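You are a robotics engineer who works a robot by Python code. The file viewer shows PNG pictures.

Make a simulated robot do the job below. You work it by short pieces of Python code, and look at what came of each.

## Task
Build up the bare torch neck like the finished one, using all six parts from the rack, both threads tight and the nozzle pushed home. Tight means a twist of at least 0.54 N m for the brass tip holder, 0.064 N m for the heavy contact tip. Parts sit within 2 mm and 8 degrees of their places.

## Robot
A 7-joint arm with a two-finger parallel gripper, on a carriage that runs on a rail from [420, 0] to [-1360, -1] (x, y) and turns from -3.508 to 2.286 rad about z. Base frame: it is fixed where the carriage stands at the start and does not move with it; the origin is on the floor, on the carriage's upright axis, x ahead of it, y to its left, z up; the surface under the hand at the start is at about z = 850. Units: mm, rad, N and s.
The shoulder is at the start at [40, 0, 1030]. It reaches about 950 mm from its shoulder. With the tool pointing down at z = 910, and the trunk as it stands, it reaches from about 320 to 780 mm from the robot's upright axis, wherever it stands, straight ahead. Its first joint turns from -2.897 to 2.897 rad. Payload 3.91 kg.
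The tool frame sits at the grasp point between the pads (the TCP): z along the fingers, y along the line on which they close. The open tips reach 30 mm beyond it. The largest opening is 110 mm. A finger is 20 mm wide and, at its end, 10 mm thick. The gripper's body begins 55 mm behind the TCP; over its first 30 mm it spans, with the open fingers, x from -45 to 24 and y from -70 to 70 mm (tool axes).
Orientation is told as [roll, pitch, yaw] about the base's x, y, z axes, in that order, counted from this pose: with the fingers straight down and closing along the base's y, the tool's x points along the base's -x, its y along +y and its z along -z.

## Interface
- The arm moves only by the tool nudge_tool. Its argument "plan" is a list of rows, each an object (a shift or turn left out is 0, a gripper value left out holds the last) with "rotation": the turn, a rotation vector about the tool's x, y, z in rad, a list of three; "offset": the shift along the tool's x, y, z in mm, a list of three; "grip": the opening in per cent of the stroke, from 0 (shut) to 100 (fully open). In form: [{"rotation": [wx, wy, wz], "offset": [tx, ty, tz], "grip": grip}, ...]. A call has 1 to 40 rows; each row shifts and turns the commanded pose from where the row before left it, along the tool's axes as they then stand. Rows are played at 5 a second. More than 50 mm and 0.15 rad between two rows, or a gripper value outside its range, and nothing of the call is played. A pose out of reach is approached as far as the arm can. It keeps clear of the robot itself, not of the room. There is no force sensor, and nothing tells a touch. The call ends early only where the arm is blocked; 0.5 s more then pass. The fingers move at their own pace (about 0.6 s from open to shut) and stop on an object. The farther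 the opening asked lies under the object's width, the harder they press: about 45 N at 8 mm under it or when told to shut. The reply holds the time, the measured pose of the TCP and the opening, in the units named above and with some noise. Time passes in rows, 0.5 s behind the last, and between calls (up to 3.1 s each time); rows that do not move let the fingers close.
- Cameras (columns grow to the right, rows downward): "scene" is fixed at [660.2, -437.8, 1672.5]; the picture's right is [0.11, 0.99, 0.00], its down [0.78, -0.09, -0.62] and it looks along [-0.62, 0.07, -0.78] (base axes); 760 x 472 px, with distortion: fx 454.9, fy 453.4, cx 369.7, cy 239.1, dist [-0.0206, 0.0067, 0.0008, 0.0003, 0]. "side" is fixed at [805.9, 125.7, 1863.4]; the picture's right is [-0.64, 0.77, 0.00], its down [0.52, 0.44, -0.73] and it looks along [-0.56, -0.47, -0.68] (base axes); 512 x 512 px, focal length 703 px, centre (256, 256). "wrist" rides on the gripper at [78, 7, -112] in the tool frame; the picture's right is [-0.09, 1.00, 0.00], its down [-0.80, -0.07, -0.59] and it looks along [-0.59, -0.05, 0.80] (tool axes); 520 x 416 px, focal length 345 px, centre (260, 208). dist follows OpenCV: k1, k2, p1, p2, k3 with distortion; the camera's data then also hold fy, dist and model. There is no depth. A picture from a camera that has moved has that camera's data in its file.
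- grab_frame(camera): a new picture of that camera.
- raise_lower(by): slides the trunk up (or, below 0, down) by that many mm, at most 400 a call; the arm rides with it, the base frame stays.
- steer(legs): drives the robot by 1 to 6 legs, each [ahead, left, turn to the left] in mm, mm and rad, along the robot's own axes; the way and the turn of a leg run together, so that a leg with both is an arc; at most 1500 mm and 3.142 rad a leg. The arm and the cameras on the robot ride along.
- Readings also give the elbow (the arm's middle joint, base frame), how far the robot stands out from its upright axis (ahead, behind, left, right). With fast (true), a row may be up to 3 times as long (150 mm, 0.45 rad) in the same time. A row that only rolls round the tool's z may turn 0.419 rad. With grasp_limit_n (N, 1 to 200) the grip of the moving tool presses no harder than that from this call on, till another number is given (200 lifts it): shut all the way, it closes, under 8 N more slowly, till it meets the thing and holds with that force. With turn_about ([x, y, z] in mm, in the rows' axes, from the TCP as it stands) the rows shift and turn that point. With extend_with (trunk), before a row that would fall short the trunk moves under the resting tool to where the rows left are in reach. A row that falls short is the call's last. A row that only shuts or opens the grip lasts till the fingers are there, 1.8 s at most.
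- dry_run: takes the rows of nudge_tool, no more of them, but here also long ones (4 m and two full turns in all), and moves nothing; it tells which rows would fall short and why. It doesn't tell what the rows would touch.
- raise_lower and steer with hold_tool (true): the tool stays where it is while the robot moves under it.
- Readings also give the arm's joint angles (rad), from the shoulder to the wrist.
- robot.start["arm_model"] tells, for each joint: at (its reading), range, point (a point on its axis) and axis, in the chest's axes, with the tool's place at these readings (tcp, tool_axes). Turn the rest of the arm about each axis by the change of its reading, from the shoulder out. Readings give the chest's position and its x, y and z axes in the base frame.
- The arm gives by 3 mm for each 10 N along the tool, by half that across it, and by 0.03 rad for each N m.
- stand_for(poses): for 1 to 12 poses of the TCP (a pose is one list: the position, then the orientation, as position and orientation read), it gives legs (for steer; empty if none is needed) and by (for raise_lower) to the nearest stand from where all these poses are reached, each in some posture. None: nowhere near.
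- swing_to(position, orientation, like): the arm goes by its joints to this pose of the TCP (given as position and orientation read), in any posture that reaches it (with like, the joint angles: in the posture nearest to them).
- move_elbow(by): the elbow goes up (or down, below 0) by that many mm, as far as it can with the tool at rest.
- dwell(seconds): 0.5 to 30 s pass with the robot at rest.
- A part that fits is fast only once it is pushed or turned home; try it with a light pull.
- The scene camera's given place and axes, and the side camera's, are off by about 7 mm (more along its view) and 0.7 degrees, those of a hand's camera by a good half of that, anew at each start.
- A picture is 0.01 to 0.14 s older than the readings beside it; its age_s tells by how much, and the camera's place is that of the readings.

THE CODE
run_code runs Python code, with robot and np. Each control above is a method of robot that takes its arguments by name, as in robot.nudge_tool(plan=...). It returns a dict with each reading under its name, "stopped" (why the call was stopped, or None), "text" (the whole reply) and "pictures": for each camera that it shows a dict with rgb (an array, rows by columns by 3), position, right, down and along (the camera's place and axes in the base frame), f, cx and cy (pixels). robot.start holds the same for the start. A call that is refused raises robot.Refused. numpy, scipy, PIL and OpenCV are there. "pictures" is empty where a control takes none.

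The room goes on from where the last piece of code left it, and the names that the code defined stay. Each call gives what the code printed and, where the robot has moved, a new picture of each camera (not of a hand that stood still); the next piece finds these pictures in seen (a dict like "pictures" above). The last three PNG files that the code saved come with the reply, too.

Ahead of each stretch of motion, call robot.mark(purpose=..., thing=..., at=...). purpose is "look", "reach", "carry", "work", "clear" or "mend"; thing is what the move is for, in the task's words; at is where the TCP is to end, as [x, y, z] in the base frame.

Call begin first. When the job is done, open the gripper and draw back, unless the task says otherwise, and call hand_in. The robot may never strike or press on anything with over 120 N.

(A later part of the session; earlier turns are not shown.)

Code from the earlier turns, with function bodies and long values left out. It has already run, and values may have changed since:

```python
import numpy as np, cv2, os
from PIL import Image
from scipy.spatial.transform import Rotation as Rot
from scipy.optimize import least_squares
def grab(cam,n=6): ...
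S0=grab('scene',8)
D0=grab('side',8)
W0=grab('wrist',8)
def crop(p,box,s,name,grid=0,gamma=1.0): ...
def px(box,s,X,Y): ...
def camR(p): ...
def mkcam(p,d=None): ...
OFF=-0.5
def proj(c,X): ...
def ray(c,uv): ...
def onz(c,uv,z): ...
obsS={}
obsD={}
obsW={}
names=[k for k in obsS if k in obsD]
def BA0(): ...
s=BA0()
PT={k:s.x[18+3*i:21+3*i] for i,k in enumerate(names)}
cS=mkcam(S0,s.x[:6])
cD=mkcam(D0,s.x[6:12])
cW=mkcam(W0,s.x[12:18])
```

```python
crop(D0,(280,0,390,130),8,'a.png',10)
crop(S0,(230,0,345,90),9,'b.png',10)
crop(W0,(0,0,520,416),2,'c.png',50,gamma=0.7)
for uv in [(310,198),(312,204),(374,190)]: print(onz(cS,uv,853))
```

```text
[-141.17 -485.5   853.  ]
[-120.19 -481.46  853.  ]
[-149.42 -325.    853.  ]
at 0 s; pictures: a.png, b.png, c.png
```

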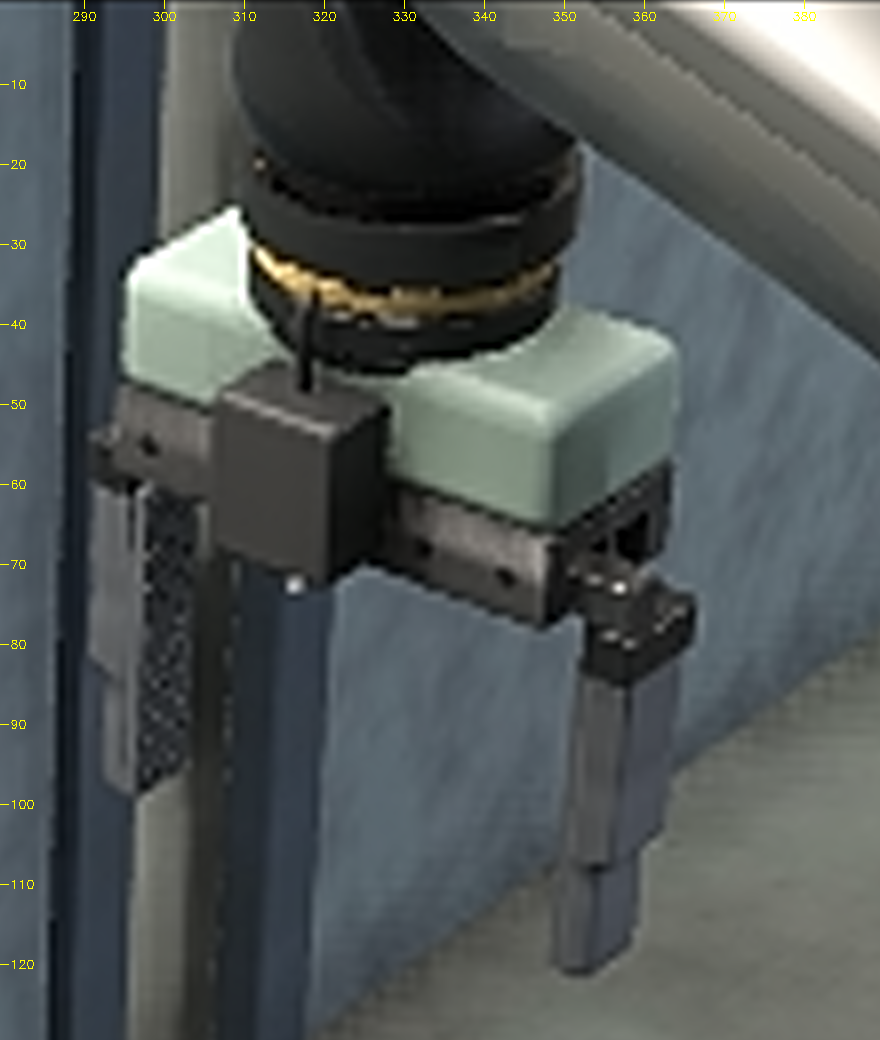

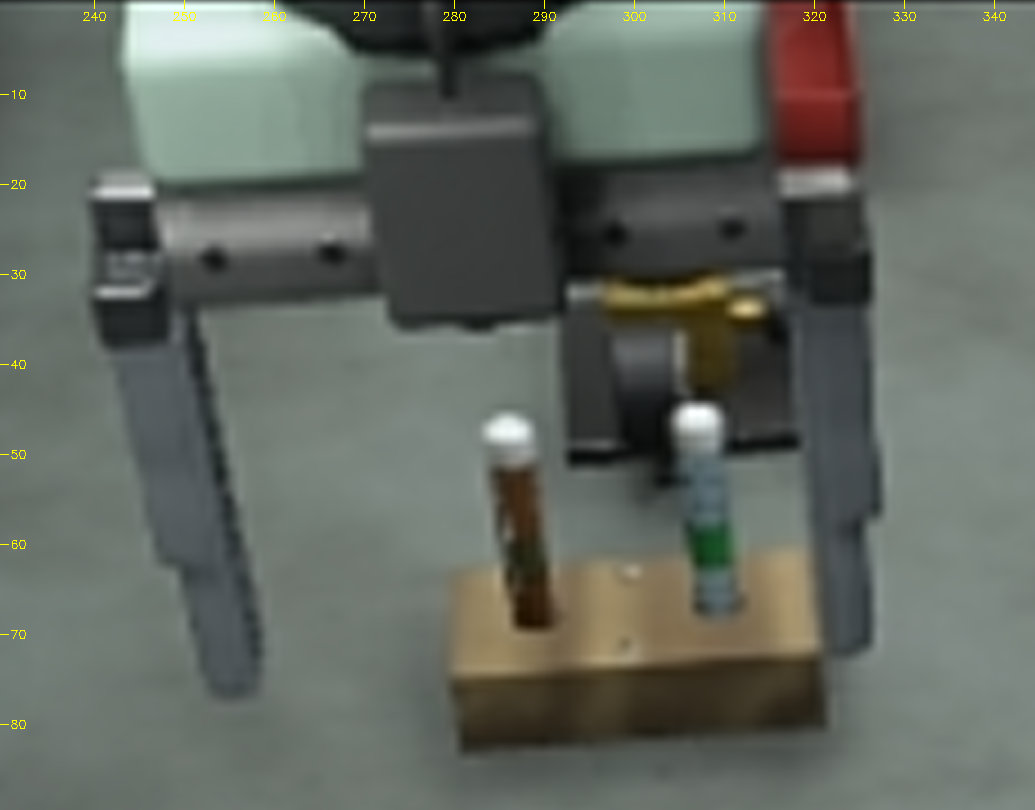

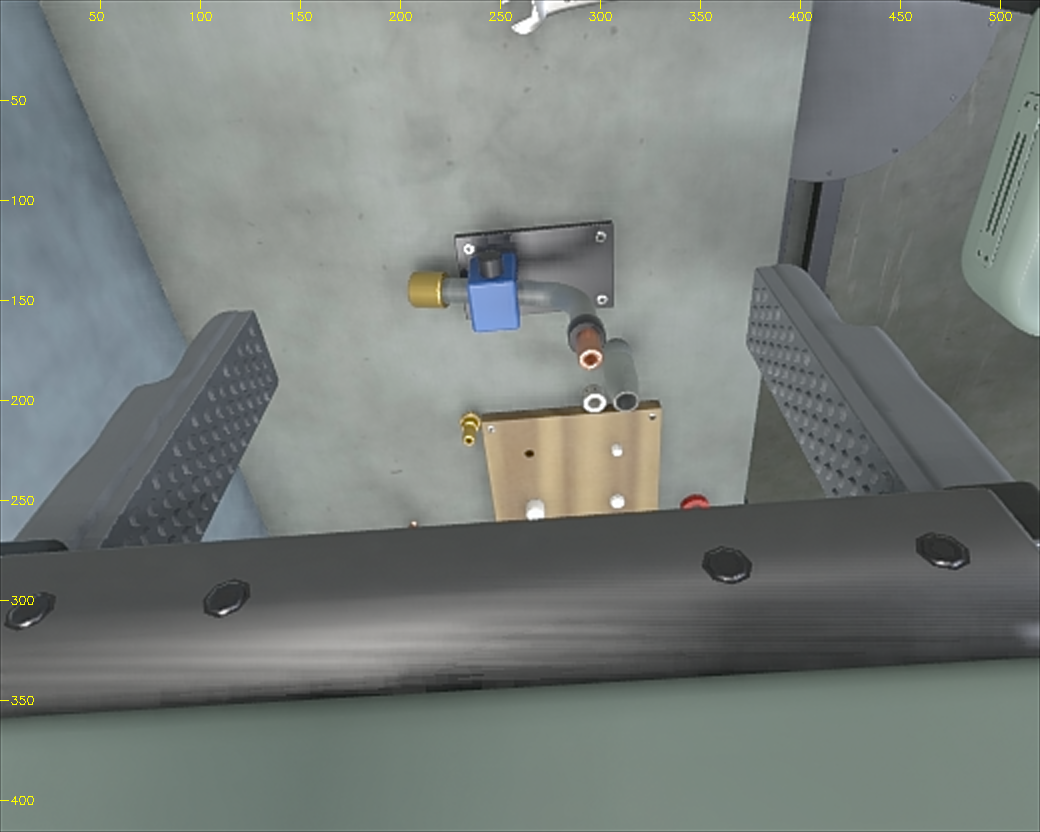

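```python
from scipy.interpolate import CubicSpline, PchipInterpolator
R0=np.diag([-1.,1,-1])
def Rtool(rpy): return Rot.from_euler('xyz',rpy).as_matrix()@R0
def Ryaw(y): return Rtool([0,0,y])
CMD=dict(p=np.array([-111.3,-482.2,1246.7]),yaw=0.0,g=100.0,tilt=np.zeros(2))
LOG=[]
def Rfull(yaw,tilt): return Rot.from_rotvec([tilt[0],tilt[1],0]).as_matrix()@Ryaw(yaw)
def rows_from(samples,start=None):
    st=start or CMD
    p=st['p'].copy(); R=Rfull(st['yaw'],st['tilt']); rows=[]
    for q in samples:
        R2=Rfull(q['yaw'],q['tilt'])
        rv=Rot.from_matrix(R.T@R2).as_rotvec(); rv[np.abs(rv)<1e-9]=0
        rows.append(dict(offset=[float(v) for v in R.T@(q['p']-p)],rotation=[float(v) for v in rv],grip=float(np.clip(q['g'],0,100))))
        p=q['p'].copy(); R=R2
    return rows
def path(wps,yaw=None,g=None,v=38.,w=0.13,tilt=None,nmin=2,gspan=(0,1),yspan=(0,1),start=None):
    """smooth path through waypoints; v = top step in mm per row"""
    st=start or CMD
    pts=np.array([st['p']]+[np.array(a,float) for a in wps])
    yaw=st['yaw'] if yaw is None else yaw; g=st['g'] if g is None else g; tilt=st['tilt'] if tilt is None else np.array(tilt,float)
    d=np.r_[0,np.cumsum(np.maximum(np.linalg.norm(np.diff(pts,axis=0),axis=1),1e-6))]
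    f=PchipInterpolator(d/d[-1],pts,axis=0)
    uu=np.linspace(0,1,400); L=np.r_[0,np.cumsum(np.linalg.norm(np.diff(f(uu),axis=0),axis=1)+1e-12)]
    def prof(n):
        t=(np.arange(n)+0.5)/n; a=min(0.5,2.5/n); sp=np.minimum(1,np.minimum(t,1-t)/a); sp=np.sin(sp*np.pi/2); return np.cumsum(sp)/sp.sum()
    span=lambda s,ab: np.clip((s-ab[0])/(ab[1]-ab[0]),0,1)
    n=nmin
    while True:
        s=prof(n); ds=np.diff(np.r_[0,s]); dy=np.diff(np.r_[0,span(s,yspan)])
        if ds.max()*L[-1]<=v and dy.max()*abs(yaw-st['yaw'])<=w: break
        n+=1
    return [dict(p=f(np.interp(a*L[-1],L,uu)),yaw=st['yaw']+(yaw-st['yaw'])*span(a,yspan),g=st['g']+(g-st['g'])*span(a,gspan),tilt=st['tilt']+(tilt-st['tilt'])*a) for a in s]
def wrap(a): return (a+np.pi)%(2*np.pi)-np.pi
def report(r):
    p=np.array(r['position']); o=np.array(r['orientation'])
    e=Rot.from_matrix(Rtool(o)@Rfull(CMD['yaw'],CMD['tilt']).T).as_rotvec()
    print('t',r['t'],'stopped',r['stopped'],'pos',p,'err',p-CMD['p'],'roterr(mrad)',e*1000,'width',r['width'],'j',r['joint angles'])
def play(samples,**kw):
    rows=rows_from(samples)
    r=robot.nudge_tool(plan=rows,**kw)
    CMD.update({k:(np.array(v).copy() if k in('p','tilt') else float(v)) for k,v in samples[-1].items()})
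    LOG.append((dict(CMD),{k:v for k,v in r.items() if k!='pictures'}))
    report(r); return r
def dry(samples):
    print(robot.dry_run(plan=rows_from(samples))['text'])
sm=path([(313,-341,940)],g=42); print(len(sm)); dry(sm)
# finger corners with the nominal camera
Rt=Rtool([0,0,0]); c=mkcam(W0)
for X in [(10,-55,30),(-10,-55,30),(10,55,30),(-10,55,30)]:
    print(X,proj(c,np.array([-111.6,-482.0,1246.6])+Rt@X))
print(proj(cD,W0['position']),proj(cS,W0['position']))
a=crop(W0,(90,140,160,220),9,None,10,gamma=0.7); b=crop(W0,(355,120,425,200),9,None,10,gamma=0.7)
Image.fromarray(np.hstack([a,b])).save('a.png')
```

```text
17
every row is in reach
(10, -55, 30) [134.97 151.3 ]
(-10, -55, 30) [147.18 187.81]
(10, 55, 30) [378.94 131.99]
(-10, 55, 30) [373.96 171.18]
[363.04  16.73] [285.8  -31.14]
at 0 s; pictures: scene, wrist, side, a.png
```

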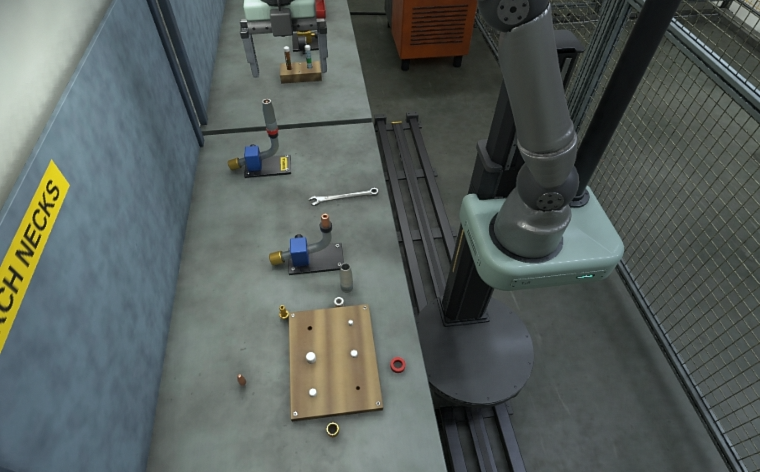

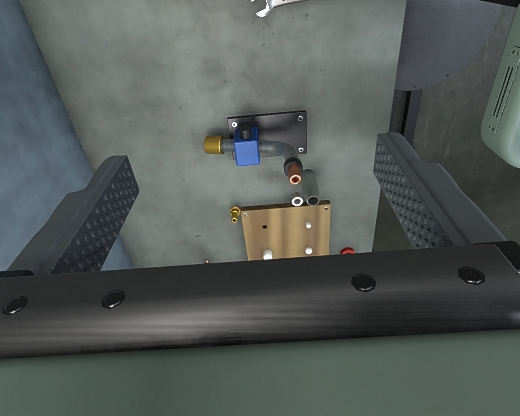

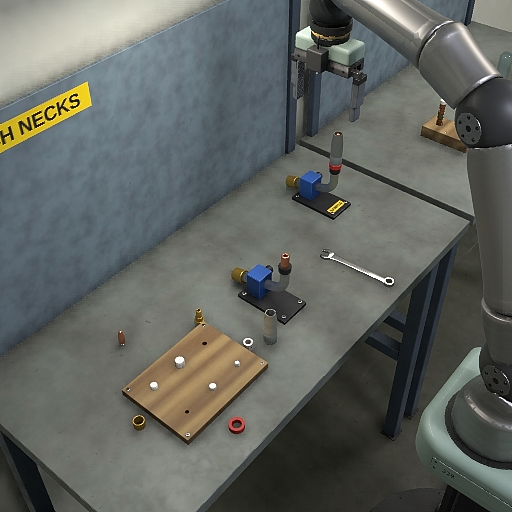

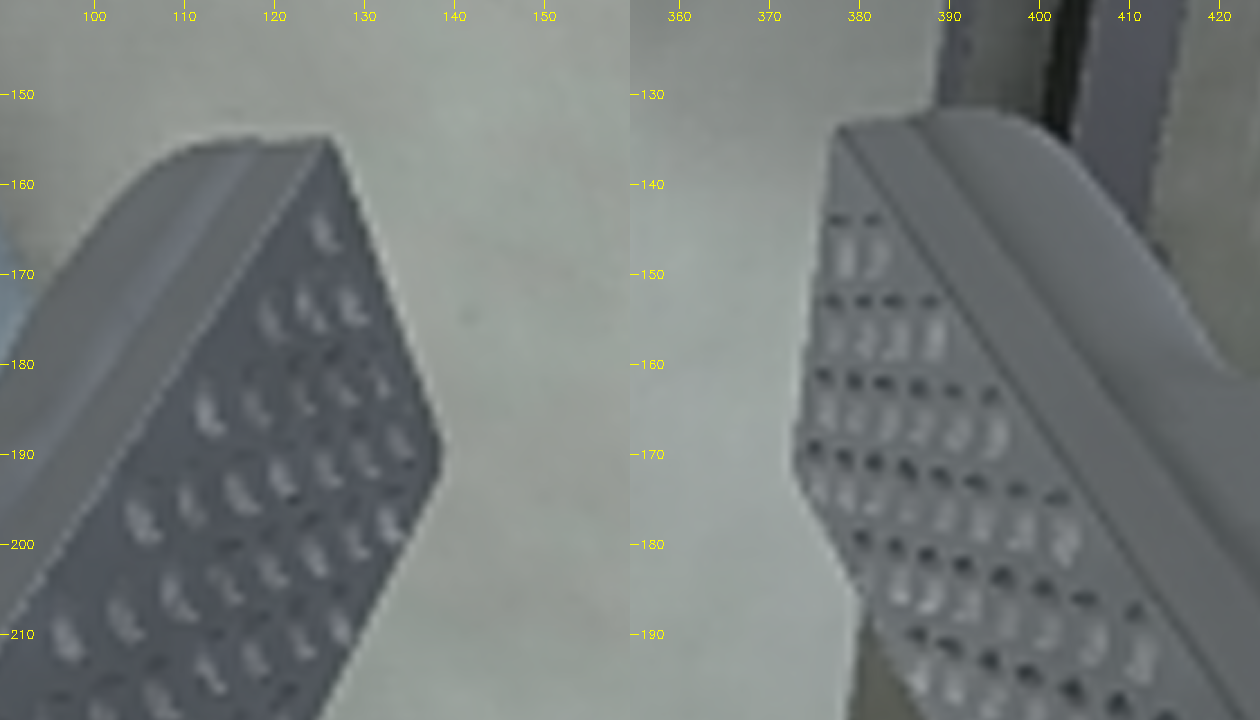

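```python
VIEWS={'w0':W0}
W0['read']={k:v for k,v in robot.start.items() if k!='pictures'}; W0['cmd']=dict(CMD)
def snap(name,n=5):
    p=grab('wrist',n); p['read']=LOG[-1][1]; p['cmd']=dict(CMD); VIEWS[name]=p
    r=p['read']; Rt=Rtool(r['orientation'])
    print(name,'cam in tool',Rt.T@(p['position']-np.array(r['position'])), 'rot',Rot.from_matrix(Rt.T@camR(p)).as_rotvec()*1000)
    return p
robot.mark(purpose='reach',thing='red insulator ring',at=[313,-341,882])
r=play(path([(40,-432,1125)],g=70))
print(r['text'])
p=snap('w1'); print(r['pictures']['wrist']['position'],p['position'])
crop(p,(130,0,400,260),4,'a.png',20)
```

```text
t 2.4 stopped None pos [  40.6 -432.  1125.9] err [0.6 0.  0.9] roterr(mrad) [-3. -3. -0.] width 77.1 j [1.585, 0.105, 0.014, 1.773, 0.002, 1.26, -1.569]
t: 2.4
position: [40.6, -432.0, 1125.9]
orientation: [-0.003, -0.003, 0.0]
width: 77.1
joint angles: [1.585, 0.105, 0.014, 1.773, 0.002, 1.26, -1.569]
elbow: [39.4, -75.8, 1403.5]
joints allow a turn about the tool's z of: [4.538, -1.396]
trunk travel left (down, up): [-475.0, 115.0]
robot x, y, heading: [1.2, 4.1, 0.001]
stands out: [630.0, 1570.0, 220.0, 489.0]
chest position: [-0.3, -0.0, 1029.7]
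chest axes: [[1.0, 0.0, 0.0001], [0.0, 1.0, 0.0], [-0.0001, 0.0, 1.0]]
w1 cam in tool [  78.47    6.57 -110.66] rot [-480.88 -528.52 1596.85]
Traceback (most recent call last):
  File "code9", line 12, in <module>
    p=snap('w1'); print(r['pictures']['wrist']['position'],p['position'])
                        ~~~~~~~~~~~~~^^^^^^^^^
KeyError: 'wrist'
at 2 s; pictures: scene, wrist, side
```

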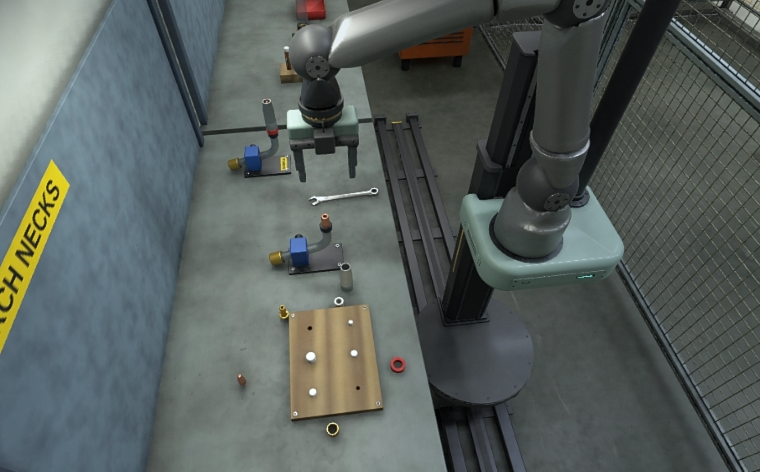

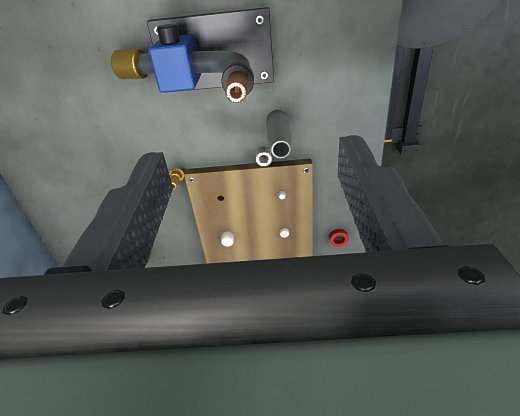

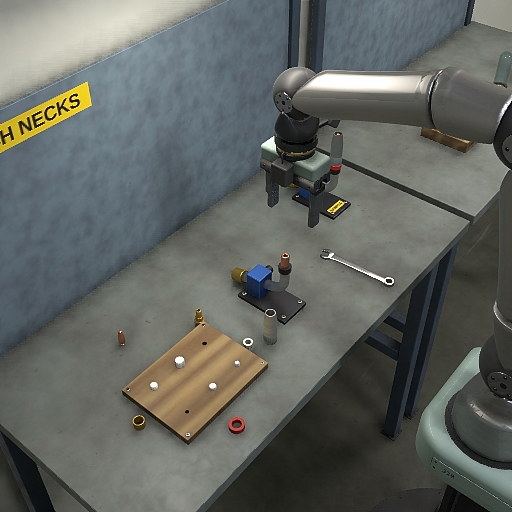

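```python
p=VIEWS['w1']
for i in range(3):
    q=robot.grab_frame(camera='wrist')['pictures']['wrist']; print(q['position'],q['right']*1000,q['along']*1000,q['age_s'])
print(seen['wrist']['position'])
Rt=Rtool(robot.start['orientation']); print(Rt.T@(W0['position']-np.array(robot.start['position'])),Rot.from_matrix(Rt.T@camR(W0)).as_rotvec()*1000)
crop(p,(140,0,300,120),7,'a.png',10)
crop(p,(160,100,360,260),6,'b.png',10)
crop(seen['side'],(250,100,350,235),8,'c.png',10)
```

```text
[ -38.2 -425.1 1236.3] [ 88.7 996.   -4.5] [ 595.2  -56.7 -801.6] 0.053
[ -38.2 -425.1 1236.3] [ 88.7 996.   -4.5] [ 595.2  -56.7 -801.6] 0.053
[ -38.2 -425.1 1236.3] [ 88.7 996.   -4.5] [ 595.2  -56.7 -801.6] 0.053
[ -38.2 -425.1 1236.3]
[  79.     9.1 -112.1] [-480.84 -526.85 1595.15]
at 2 s; pictures: a.png, b.png, c.png
```

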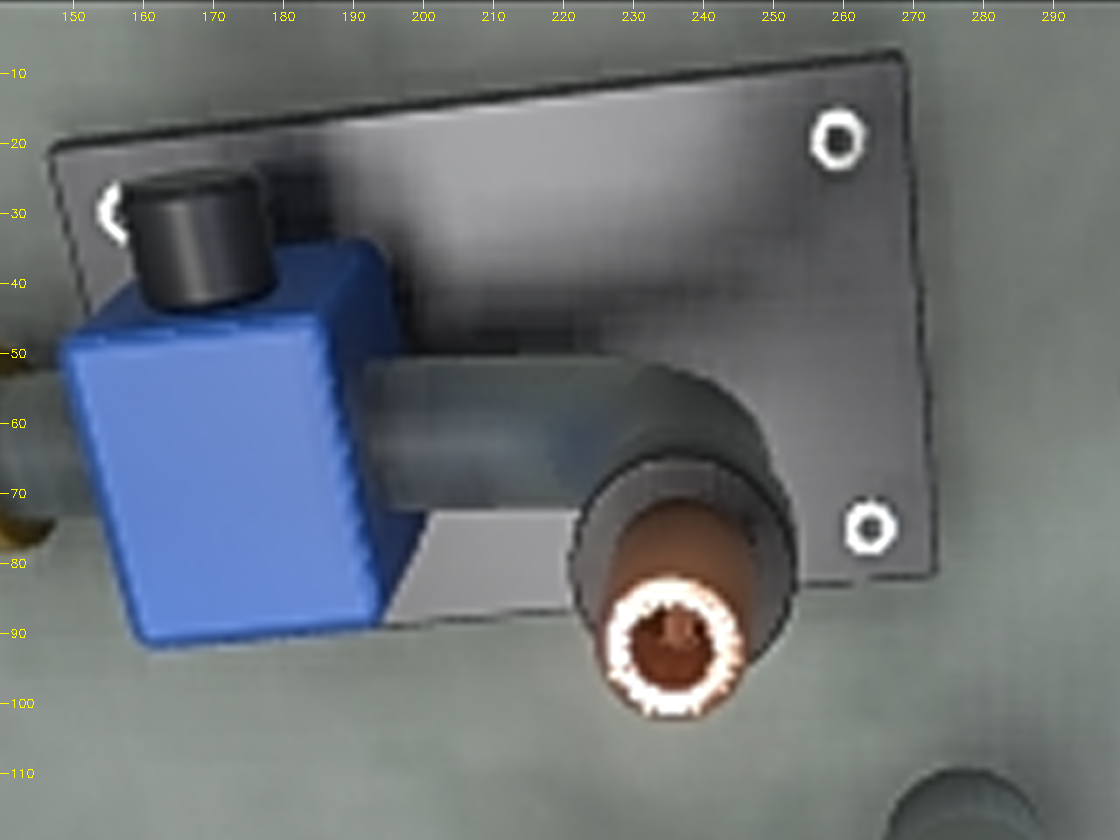

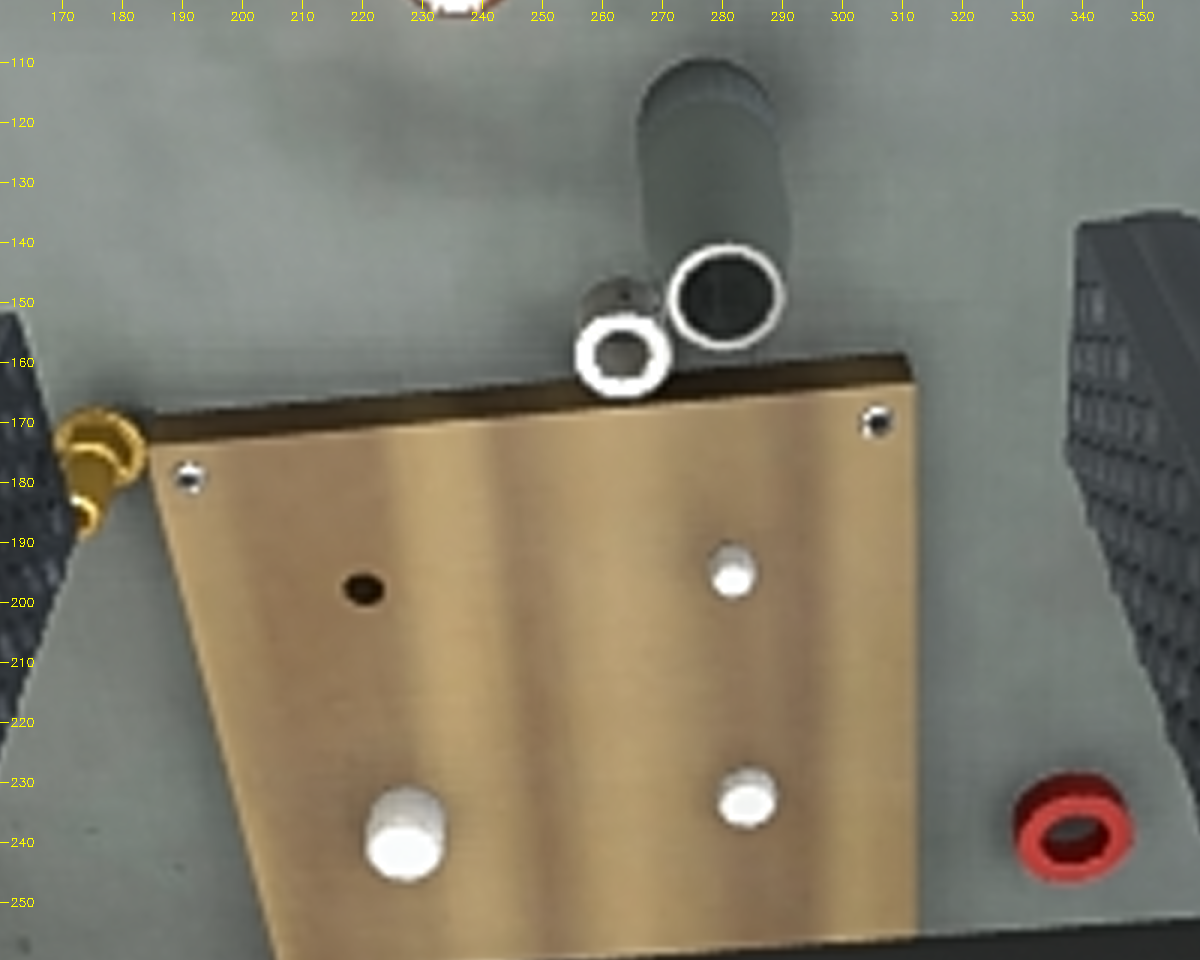

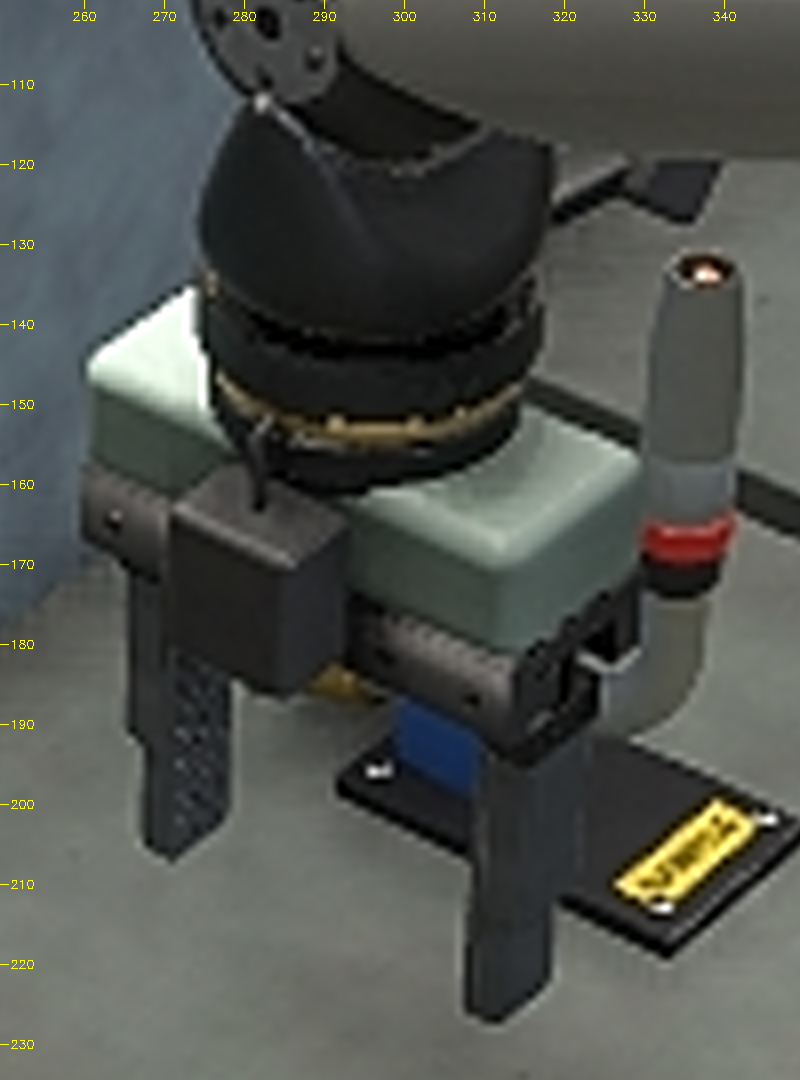

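```python
robot.mark(purpose='reach',thing='red insulator ring',at=[313,-341,882])
r=play(path([(230,-367,1010),(313,-341,925)],g=40,gspan=(0,0.8)))
p=snap('w2')
crop(p,(150,40,370,260),5,'a.png',10)
```

```text
t 5.1 stopped None pos [ 313.2 -342.4  925.8] err [ 0.2 -1.4  0.8] roterr(mrad) [2. 0. 1.] width 43.9 j [1.122, 0.372, 0.265, 2.049, -0.141, 0.74, -0.773]
w2 cam in tool [  78.89    6.2  -109.69] rot [-480.52 -524.56 1596.52]
at 5 s; pictures: scene, wrist, side, a.png
```

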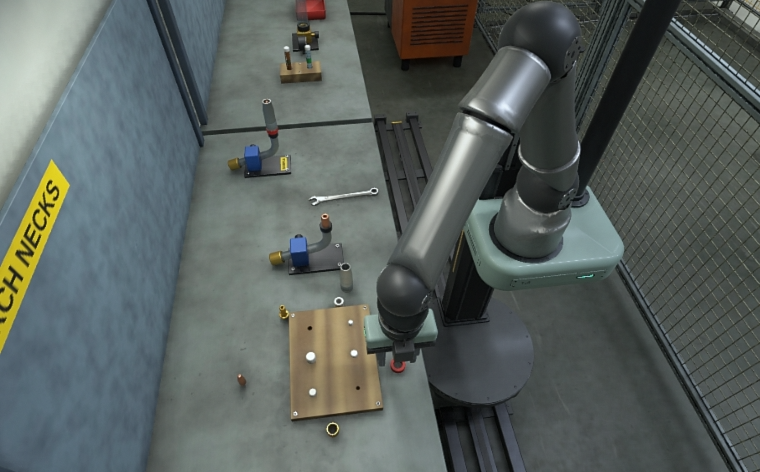

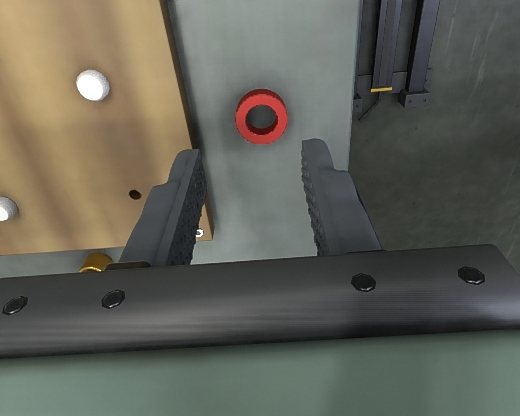

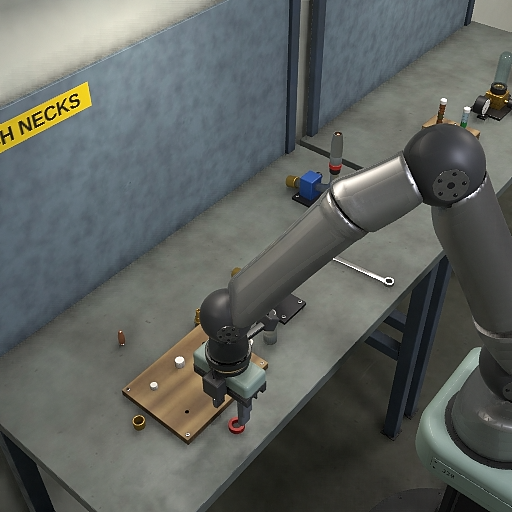

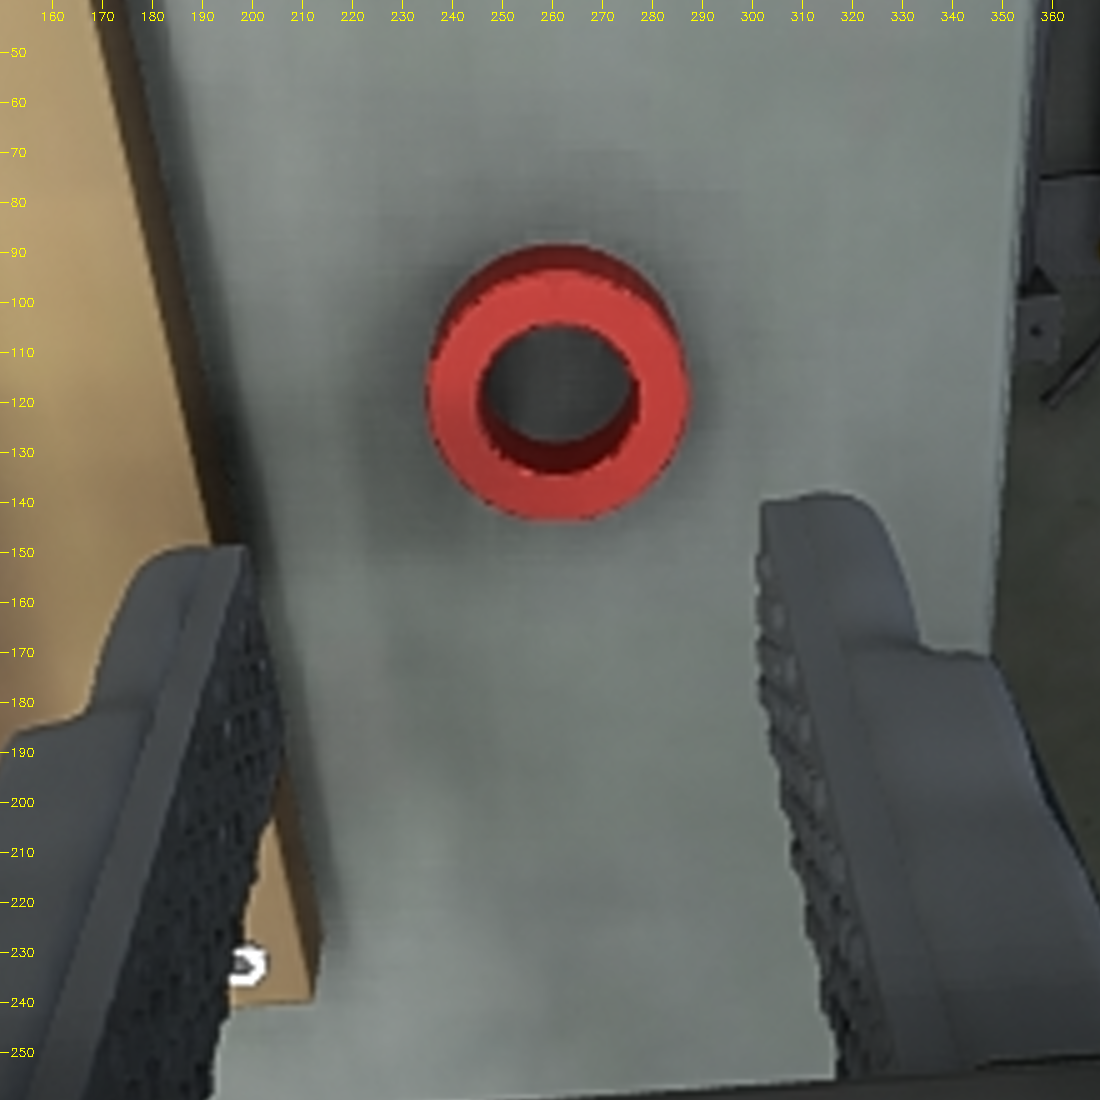

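```python
from scipy.ndimage import map_coordinates, gaussian_filter1d
TC0=np.array([78.0,6.9,-112.0]); RC0=Rot.from_rotvec(np.array([-480.7,-526.6,1596.2])/1000).as_matrix()
OBS={'S':obsS,'D':obsD,'w0':obsW}
OBS['w1']={k:px((140,0),7,*v) for k,v in dict(neck=(672,648),pFR=(838,139),pNR=(870,527)).items()}
OBS['w1'].update({k:px((160,100),6,*v) for k,v in dict(noz=(726,296),dif=(622,355),rA=(189,477),rB=(877,422),h1=(364,589),pegS=(733,578),pegM=(747,803),pegB=(405,852),red=(1074,838)).items()})
OBS['w2']={'red':px((150,40),5,558,395),'rD':px((150,40),5,243,965)}
a=crop(VIEWS['w2'],(60,55,160,215),6,'a.png',10)
b=crop(VIEWS['w1'],(140,130,190,210),9,None,10,gamma=.7); c=crop(VIEWS['w1'],(320,120,370,200),9,None,10,gamma=.7)
Image.fromarray(np.hstack([b,c])).save('b.png')
```

```text
at 5 s; pictures: a.png, b.png
```

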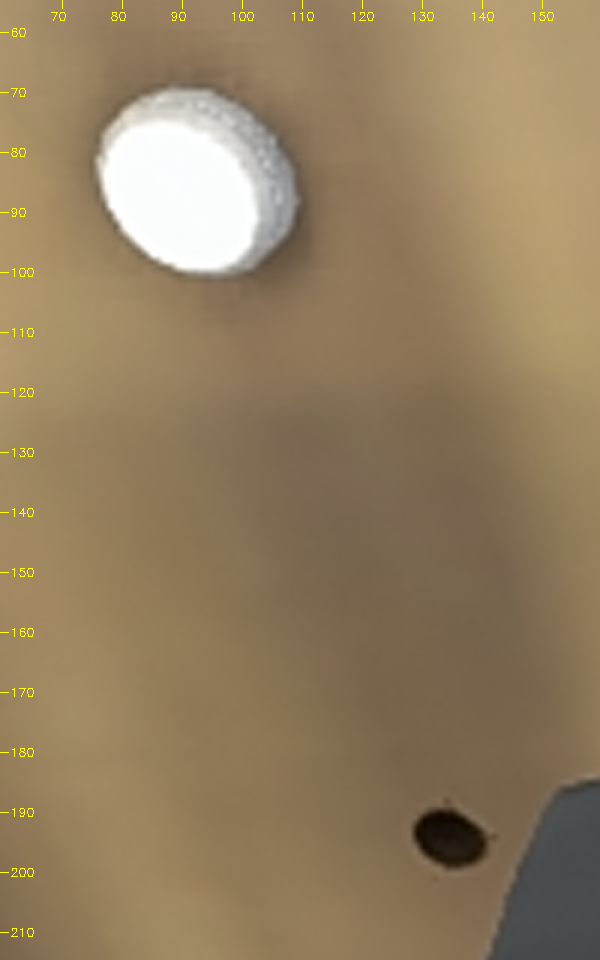

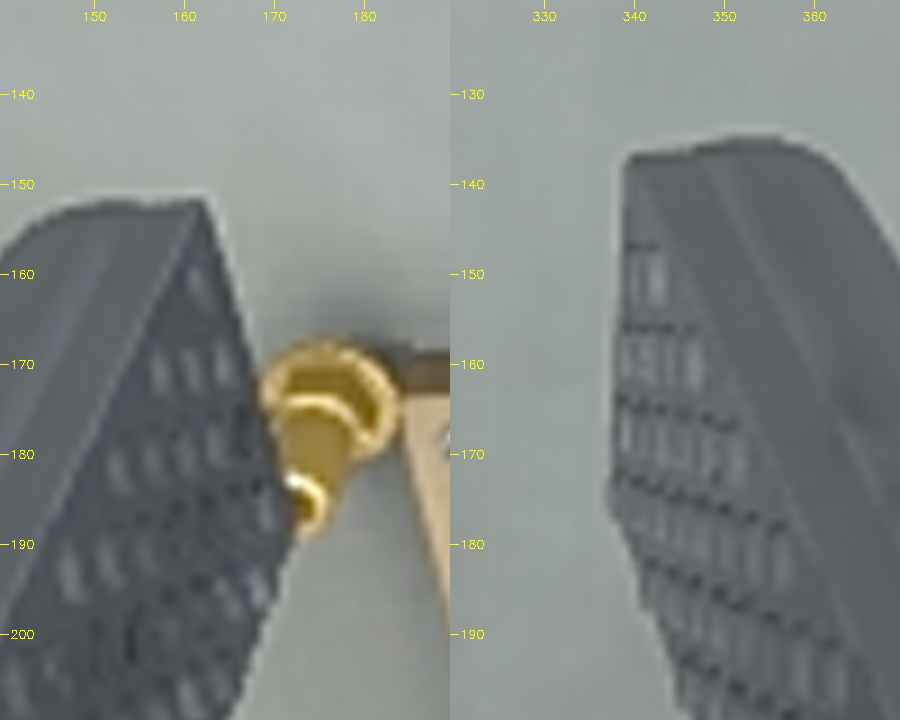

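```python
OBS['w2'].update({k:px((60,55),6,*v) for k,v in dict(pegM=(180,196),h2=(450,838)).items()})
FING=[(110,+1,-1,(126.2,154.7)),(110,-1,-1,(139,190.3)),(110,+1,1,(377.4,133.7)),(110,-1,1,(372.5,171.3)),
      (77.1,1,-1,(162.3,151.5)),(77.1,1,1,(339,136.9)),(77.1,-1,1,(337,175)),(43.9,1,-1,(198.5,148.6)),(43.9,1,1,(301.8,139.9))]
def toolpose_meas(v):
    r=v['read']; p1=np.array(r['position']); R1=Rtool(r['orientation'])
    R2=camR(v)@RC0.T; p2=v['position']-R2@TC0
    p3=v['cmd']['p']; R3=Rfull(v['cmd']['yaw'],v['cmd']['tilt'])
    return (p1,R1),(p2,R2),(p3,R3)
def wcam(p,R,d):
    return dict(R=R@RC0@Rot.from_rotvec(d[3:6]).as_matrix(),t=p+R@(TC0+d[:3]),f=345.3,fy=345.3,cx=260.,cy=208.,dist=None)
EXTRA=[]
def BA(verbose=True,sig=0.3):
    global PT,DW,POSE,cS,cD,FG,SOL
    vs=[k for k in OBS if k not in('S','D')]
    cnt={}
    for o in OBS.values():
        for k in o: cnt[k]=cnt.get(k,0)+1
    nm=[k for k in cnt if cnt[k]>=2 and k in PT]
    M={k:toolpose_meas(VIEWS[k]) for k in vs}
    def unpack(x):
        return x[0:6],x[6:12],x[12:18],x[18:21],x[21:21+6*len(vs)].reshape(-1,6),x[21+6*len(vs):].reshape(-1,3)
    def pose(k,d):
        p,R=M[k][0]; return p+d[:3],Rot.from_rotvec(d[3:]).as_matrix()@R
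    def res(x):
        dS,dD,dW,fg,dv,X=unpack(x); r=[]
        cams={'S':mkcam(S0,dS),'D':mkcam(D0,dD)}
        for k,d in zip(vs,dv):
            p,R=pose(k,d); cams[k]=wcam(p,R,dW)
            free=VIEWS[k].get('free',True)
            for (pm,Rm),sp,sr in zip(M[k],(0.7,0.8,0.6 if free else 50),(0.0012,0.0012,0.003 if free else 0.1)):
                r.append((p-pm)/sp); r.append(Rot.from_matrix(R@Rm.T).as_rotvec()/sr)
        for v,o in OBS.items():
            ks=[k for k in o if k in nm]
            if ks: r.append(((np.atleast_2d(proj(cams[v],X[[nm.index(k) for k in ks]]))-np.array([o[k] for k in ks]))/sig).ravel())
        for d in (dS,dD): r+= [d[:3]/[4,4,7],d[3:]/0.007]
        r+=[dW[:3]/2.5,dW[3:]/0.005]
        c=wcam(np.zeros(3),np.eye(3),dW)
        for w,sx,sy,uv in FING: r.append((proj(c,np.array([sx*(10+fg[0]),sy*(w/2+fg[1]),30+fg[2]]))-uv)/0.4)
        r.append(fg/[0.7,1.5,0.4])
        z=lambda k:X[nm.index(k),2]
        r.append(np.array([(z('rA')-z(k))/0.2 for k in ('rB','rC','rD')]+[(z('pFR')-z(k))/0.2 for k in ('pNR','pNL')]+[(z('h1')-z('h2'))/0.2]))
        for f in EXTRA: r.append(np.atleast_1d(f(lambda k:X[nm.index(k)],cams)))
        return np.concatenate(r)
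    x0=np.r_[np.zeros(21+6*len(vs)),np.array([PT[k] for k in nm]).ravel()]
    s=least_squares(res,x0,x_scale='jac',loss='soft_l1',f_scale=2.0); SOL=s
    dS,dD,DW,FG,dv,X=unpack(s.x)
    cS=mkcam(S0,dS); cD=mkcam(D0,dD); POSE={k:pose(k,d) for k,d in zip(vs,dv)}
    for k,x in zip(nm,X): PT[k]=x.copy()
    cov=np.sqrt(np.diag(np.linalg.inv(s.jac.T@s.jac))); sd=unpack(cov)
    print('cost',round(s.cost,1),'n',len(s.fun)-len(x0),'DW',DW*[1,1,1,1e3,1e3,1e3],'sd',sd[2]*[1,1,1,1e3,1e3,1e3],'fg',FG)
    if verbose:
        cams={'S':cS,'D':cD}; cams.update({k:wcam(*POSE[k],DW) for k in vs})
        for i,k in enumerate(nm): print(k,PT[k],'sd',sd[5][i],'maxres',max((round(float(np.abs(proj(cams[v],PT[k])-o[k]).max()),2),v) for v,o in OBS.items() if k in o))
        for k in vs: print(k,'pose-cmd',POSE[k][0]-M[k][2][0],Rot.from_matrix(POSE[k][1]@M[k][2][1].T).as_rotvec()*1e3)
BA()
```

```text
cost 35.0 n 137 DW [-0.75  2.39  1.44  3.74  6.83  4.81] sd [0.43 0.31 0.76 1.7  1.73 1.33] fg [-0.33  1.05 -0.04]
neck [  40.   -445.58  991.09] sd [0.55 0.42 1.12] maxres (0.16, 'S')
pFR [  13.96 -425.94  861.58] sd [0.6  0.56 1.37] maxres (0.2, 'w0')
pNR [  65.85 -425.66  861.6 ] sd [0.61 0.56 1.36] maxres (0.17, 'S')
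pNL [  66.54 -525.06  861.55] sd [0.87 0.87 1.38] maxres (0.25, 'S')
noz [ 120.52 -414.65  925.9 ] sd [0.6  0.49 1.19] maxres (0.23, 'w0')
dif [ 161.59 -434.17  867.15] sd [0.65 0.58 1.33] maxres (0.16, 'w1')
hol [ 176.   -544.81  888.93] sd [0.73 0.75 1.33] maxres (0.18, 'S')
rA [ 182.89 -526.89  865.8 ] sd [0.68 0.71 1.25] maxres (0.35, 'D')
rB [ 182.55 -383.53  865.82] sd [0.65 0.56 1.26] maxres (0.21, 'S')
h1 [ 214.76 -495.03  865.07] sd [0.7  0.67 1.27] maxres (0.24, 'w0')
pegS [ 214.19 -415.26  872.1 ] sd [0.68 0.59 1.33] maxres (0.18, 'D')
pegB [ 278.96 -494.58  879.02] sd [0.77 0.7  1.35] maxres (0.37, 'D')
pegM [ 279.04 -415.11  870.7 ] sd [0.62 0.62 1.28] maxres (0.16, 'w1')
peg4 [ 344.22 -494.31  872.96] sd [1.09 0.95 2.02] maxres (0.05, 'S')
h2 [ 343.73 -414.96  865.03] sd [0.81 0.64 1.27] maxres (0.09, 'S')
rC [ 376.11 -525.83  865.77] sd [0.95 0.92 1.27] maxres (0.24, 'D')
rD [ 375.83 -382.84  865.84] sd [0.91 0.57 1.25] maxres (0.18, 'D')
slv [ 408.67 -464.28  866.28] sd [1.11 0.92 2.01] maxres (0.1, 'S')
red [ 305.82 -336.46  860.29] sd [0.72 0.49 1.41] maxres (0.23, 'D')
tip [ 305.76 -619.55  887.16] sd [1.25 1.36 2.31] maxres (0.08, 'S')
samp [-280.24 -557.09 1048.82] sd [2.91 1.46 2.44] maxres (0.07, 'S')
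w0 pose-cmd [0.2  0.47 0.02] [ 0.18 -0.14  0.84]
w1 pose-cmd [ 0.1  -0.48  0.26] [-3.5  -3.25 -0.95]
w2 pose-cmd [ 0.06 -0.89 -0.13] [2.43 0.61 1.1 ]
at 5 s; pictures: none, as the robot has not moved
```

```python
def viewcam(k): return wcam(*POSE[k],DW)
def fitcirc(cam,img,C,r,ang=(0,360),sign=0,half=2.5,chan=None,fixr=False,n=72,iters=4,axis=None):
    """fit a level circle (centre xy, radius) at height C[2]; sign=+1: brighter outside, -1: darker outside"""
    I=img.mean(2) if chan is None else img@np.array(chan,float)
    if isinstance(ang[0],(int,float)): ang=[ang]
    th=np.concatenate([np.radians(np.linspace(a,b,max(4,int(n*(b-a)/360)),endpoint=False)) for a,b in ang])
    x=np.array([C[0],C[1],r],float); z=C[2]
    def pts(x,dr=0): return proj(cam,np.c_[x[0]+(x[2]+dr)*np.cos(th),x[1]+(x[2]+dr)*np.sin(th),np.full(len(th),z)])
    for it in range(iters):
        P0=pts(x); N=pts(x,0.1)-P0; N/=np.linalg.norm(N,axis=1)[:,None]
        h=half if it<2 else min(half,1.5)
        t=np.arange(-h-1,h+1.01,0.1); Q=P0[:,None]+N[:,None]*t[None,:,None]
        pr=map_coordinates(I,[Q[...,1],Q[...,0]],order=3,mode='nearest')
        g=gaussian_filter1d(pr,4,axis=1,order=1); g=np.abs(g) if sign==0 else g*sign
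        g[:,:10]=-1e9; g[:,-10:]=-1e9
        j=g.argmax(1); E=P0+N*t[j][:,None]
        f=lambda y:((pts(np.r_[y[:2],r if fixr else y[2]])-E)*N).sum(1)
        s=least_squares(f,x,loss='soft_l1',f_scale=0.25); x=np.r_[s.x[:2],r if fixr else s.x[2]]
    C2=np.array([x[0],x[1],z])
    return dict(C=C2,r=x[2],uv=proj(cam,C2),rms=float(np.sqrt(np.mean(s.fun**2))),E=E,P=pts(x))
def show(p,box,s,name,curves=(),gamma=1.0,grid=10):
    im=crop(p,box,s,None,grid,gamma)
    cols=[(0,255,0),(0,255,255),(255,0,255),(255,255,0)]
    for i,cv in enumerate(curves):
        for q in np.atleast_2d(cv):
            cv2.circle(im,(int(round((q[0]-box[0]+0.5)*s-0.5)),int(round((q[1]-box[1]+0.5)*s-0.5))),1,cols[i%4],-1)
    if name: Image.fromarray(im).save(name)
    return im
def circ(cam,C,r,n=60):
    th=np.linspace(0,2*np.pi,n,endpoint=False); return proj(cam,np.c_[C[0]+r*np.cos(th),C[1]+r*np.sin(th),np.full(n,C[2])])
c=viewcam('w2'); im=VIEWS['w2']['rgb']
f1=fitcirc(c,im,PT['red'],14,sign=-1,chan=(1,-0.5,0)); f2=fitcirc(c,im,PT['red'],8.3,sign=1,chan=(1,0,0))
print(f1['C'],f1['r'],f1['rms'],f2['C'],f2['r'],f2['rms'])
OBS['w2']['red']=(f1['uv']+f2['uv'])/2
robot.mark(purpose='reach',thing='red insulator ring',at=[306,-336,885])
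r=play(path([(306.5,-336.5,903),(306,-336,885.5)],v=14))
p=snap('w3')
crop(p,(180,90,330,230),7,'a.png',10)
```

```text
[ 306.36 -336.48  860.29] 13.726719010464754 0.3670814721342989 [ 306.35 -336.52  860.29] 8.480530006429095 0.3140484131572595
t 6.4 stopped None pos [ 306.6 -337.5  885.9] err [ 0.6 -1.5  0.4] roterr(mrad) [2. 0. 0.] width 43.9 j [1.108, 0.429, 0.241, 2.101, -0.168, 0.628, -0.754]
w3 cam in tool [  78.3     7.72 -110.08] rot [-481.68 -526.81 1595.51]
at 6 s; pictures: scene, wrist, side, a.png
```

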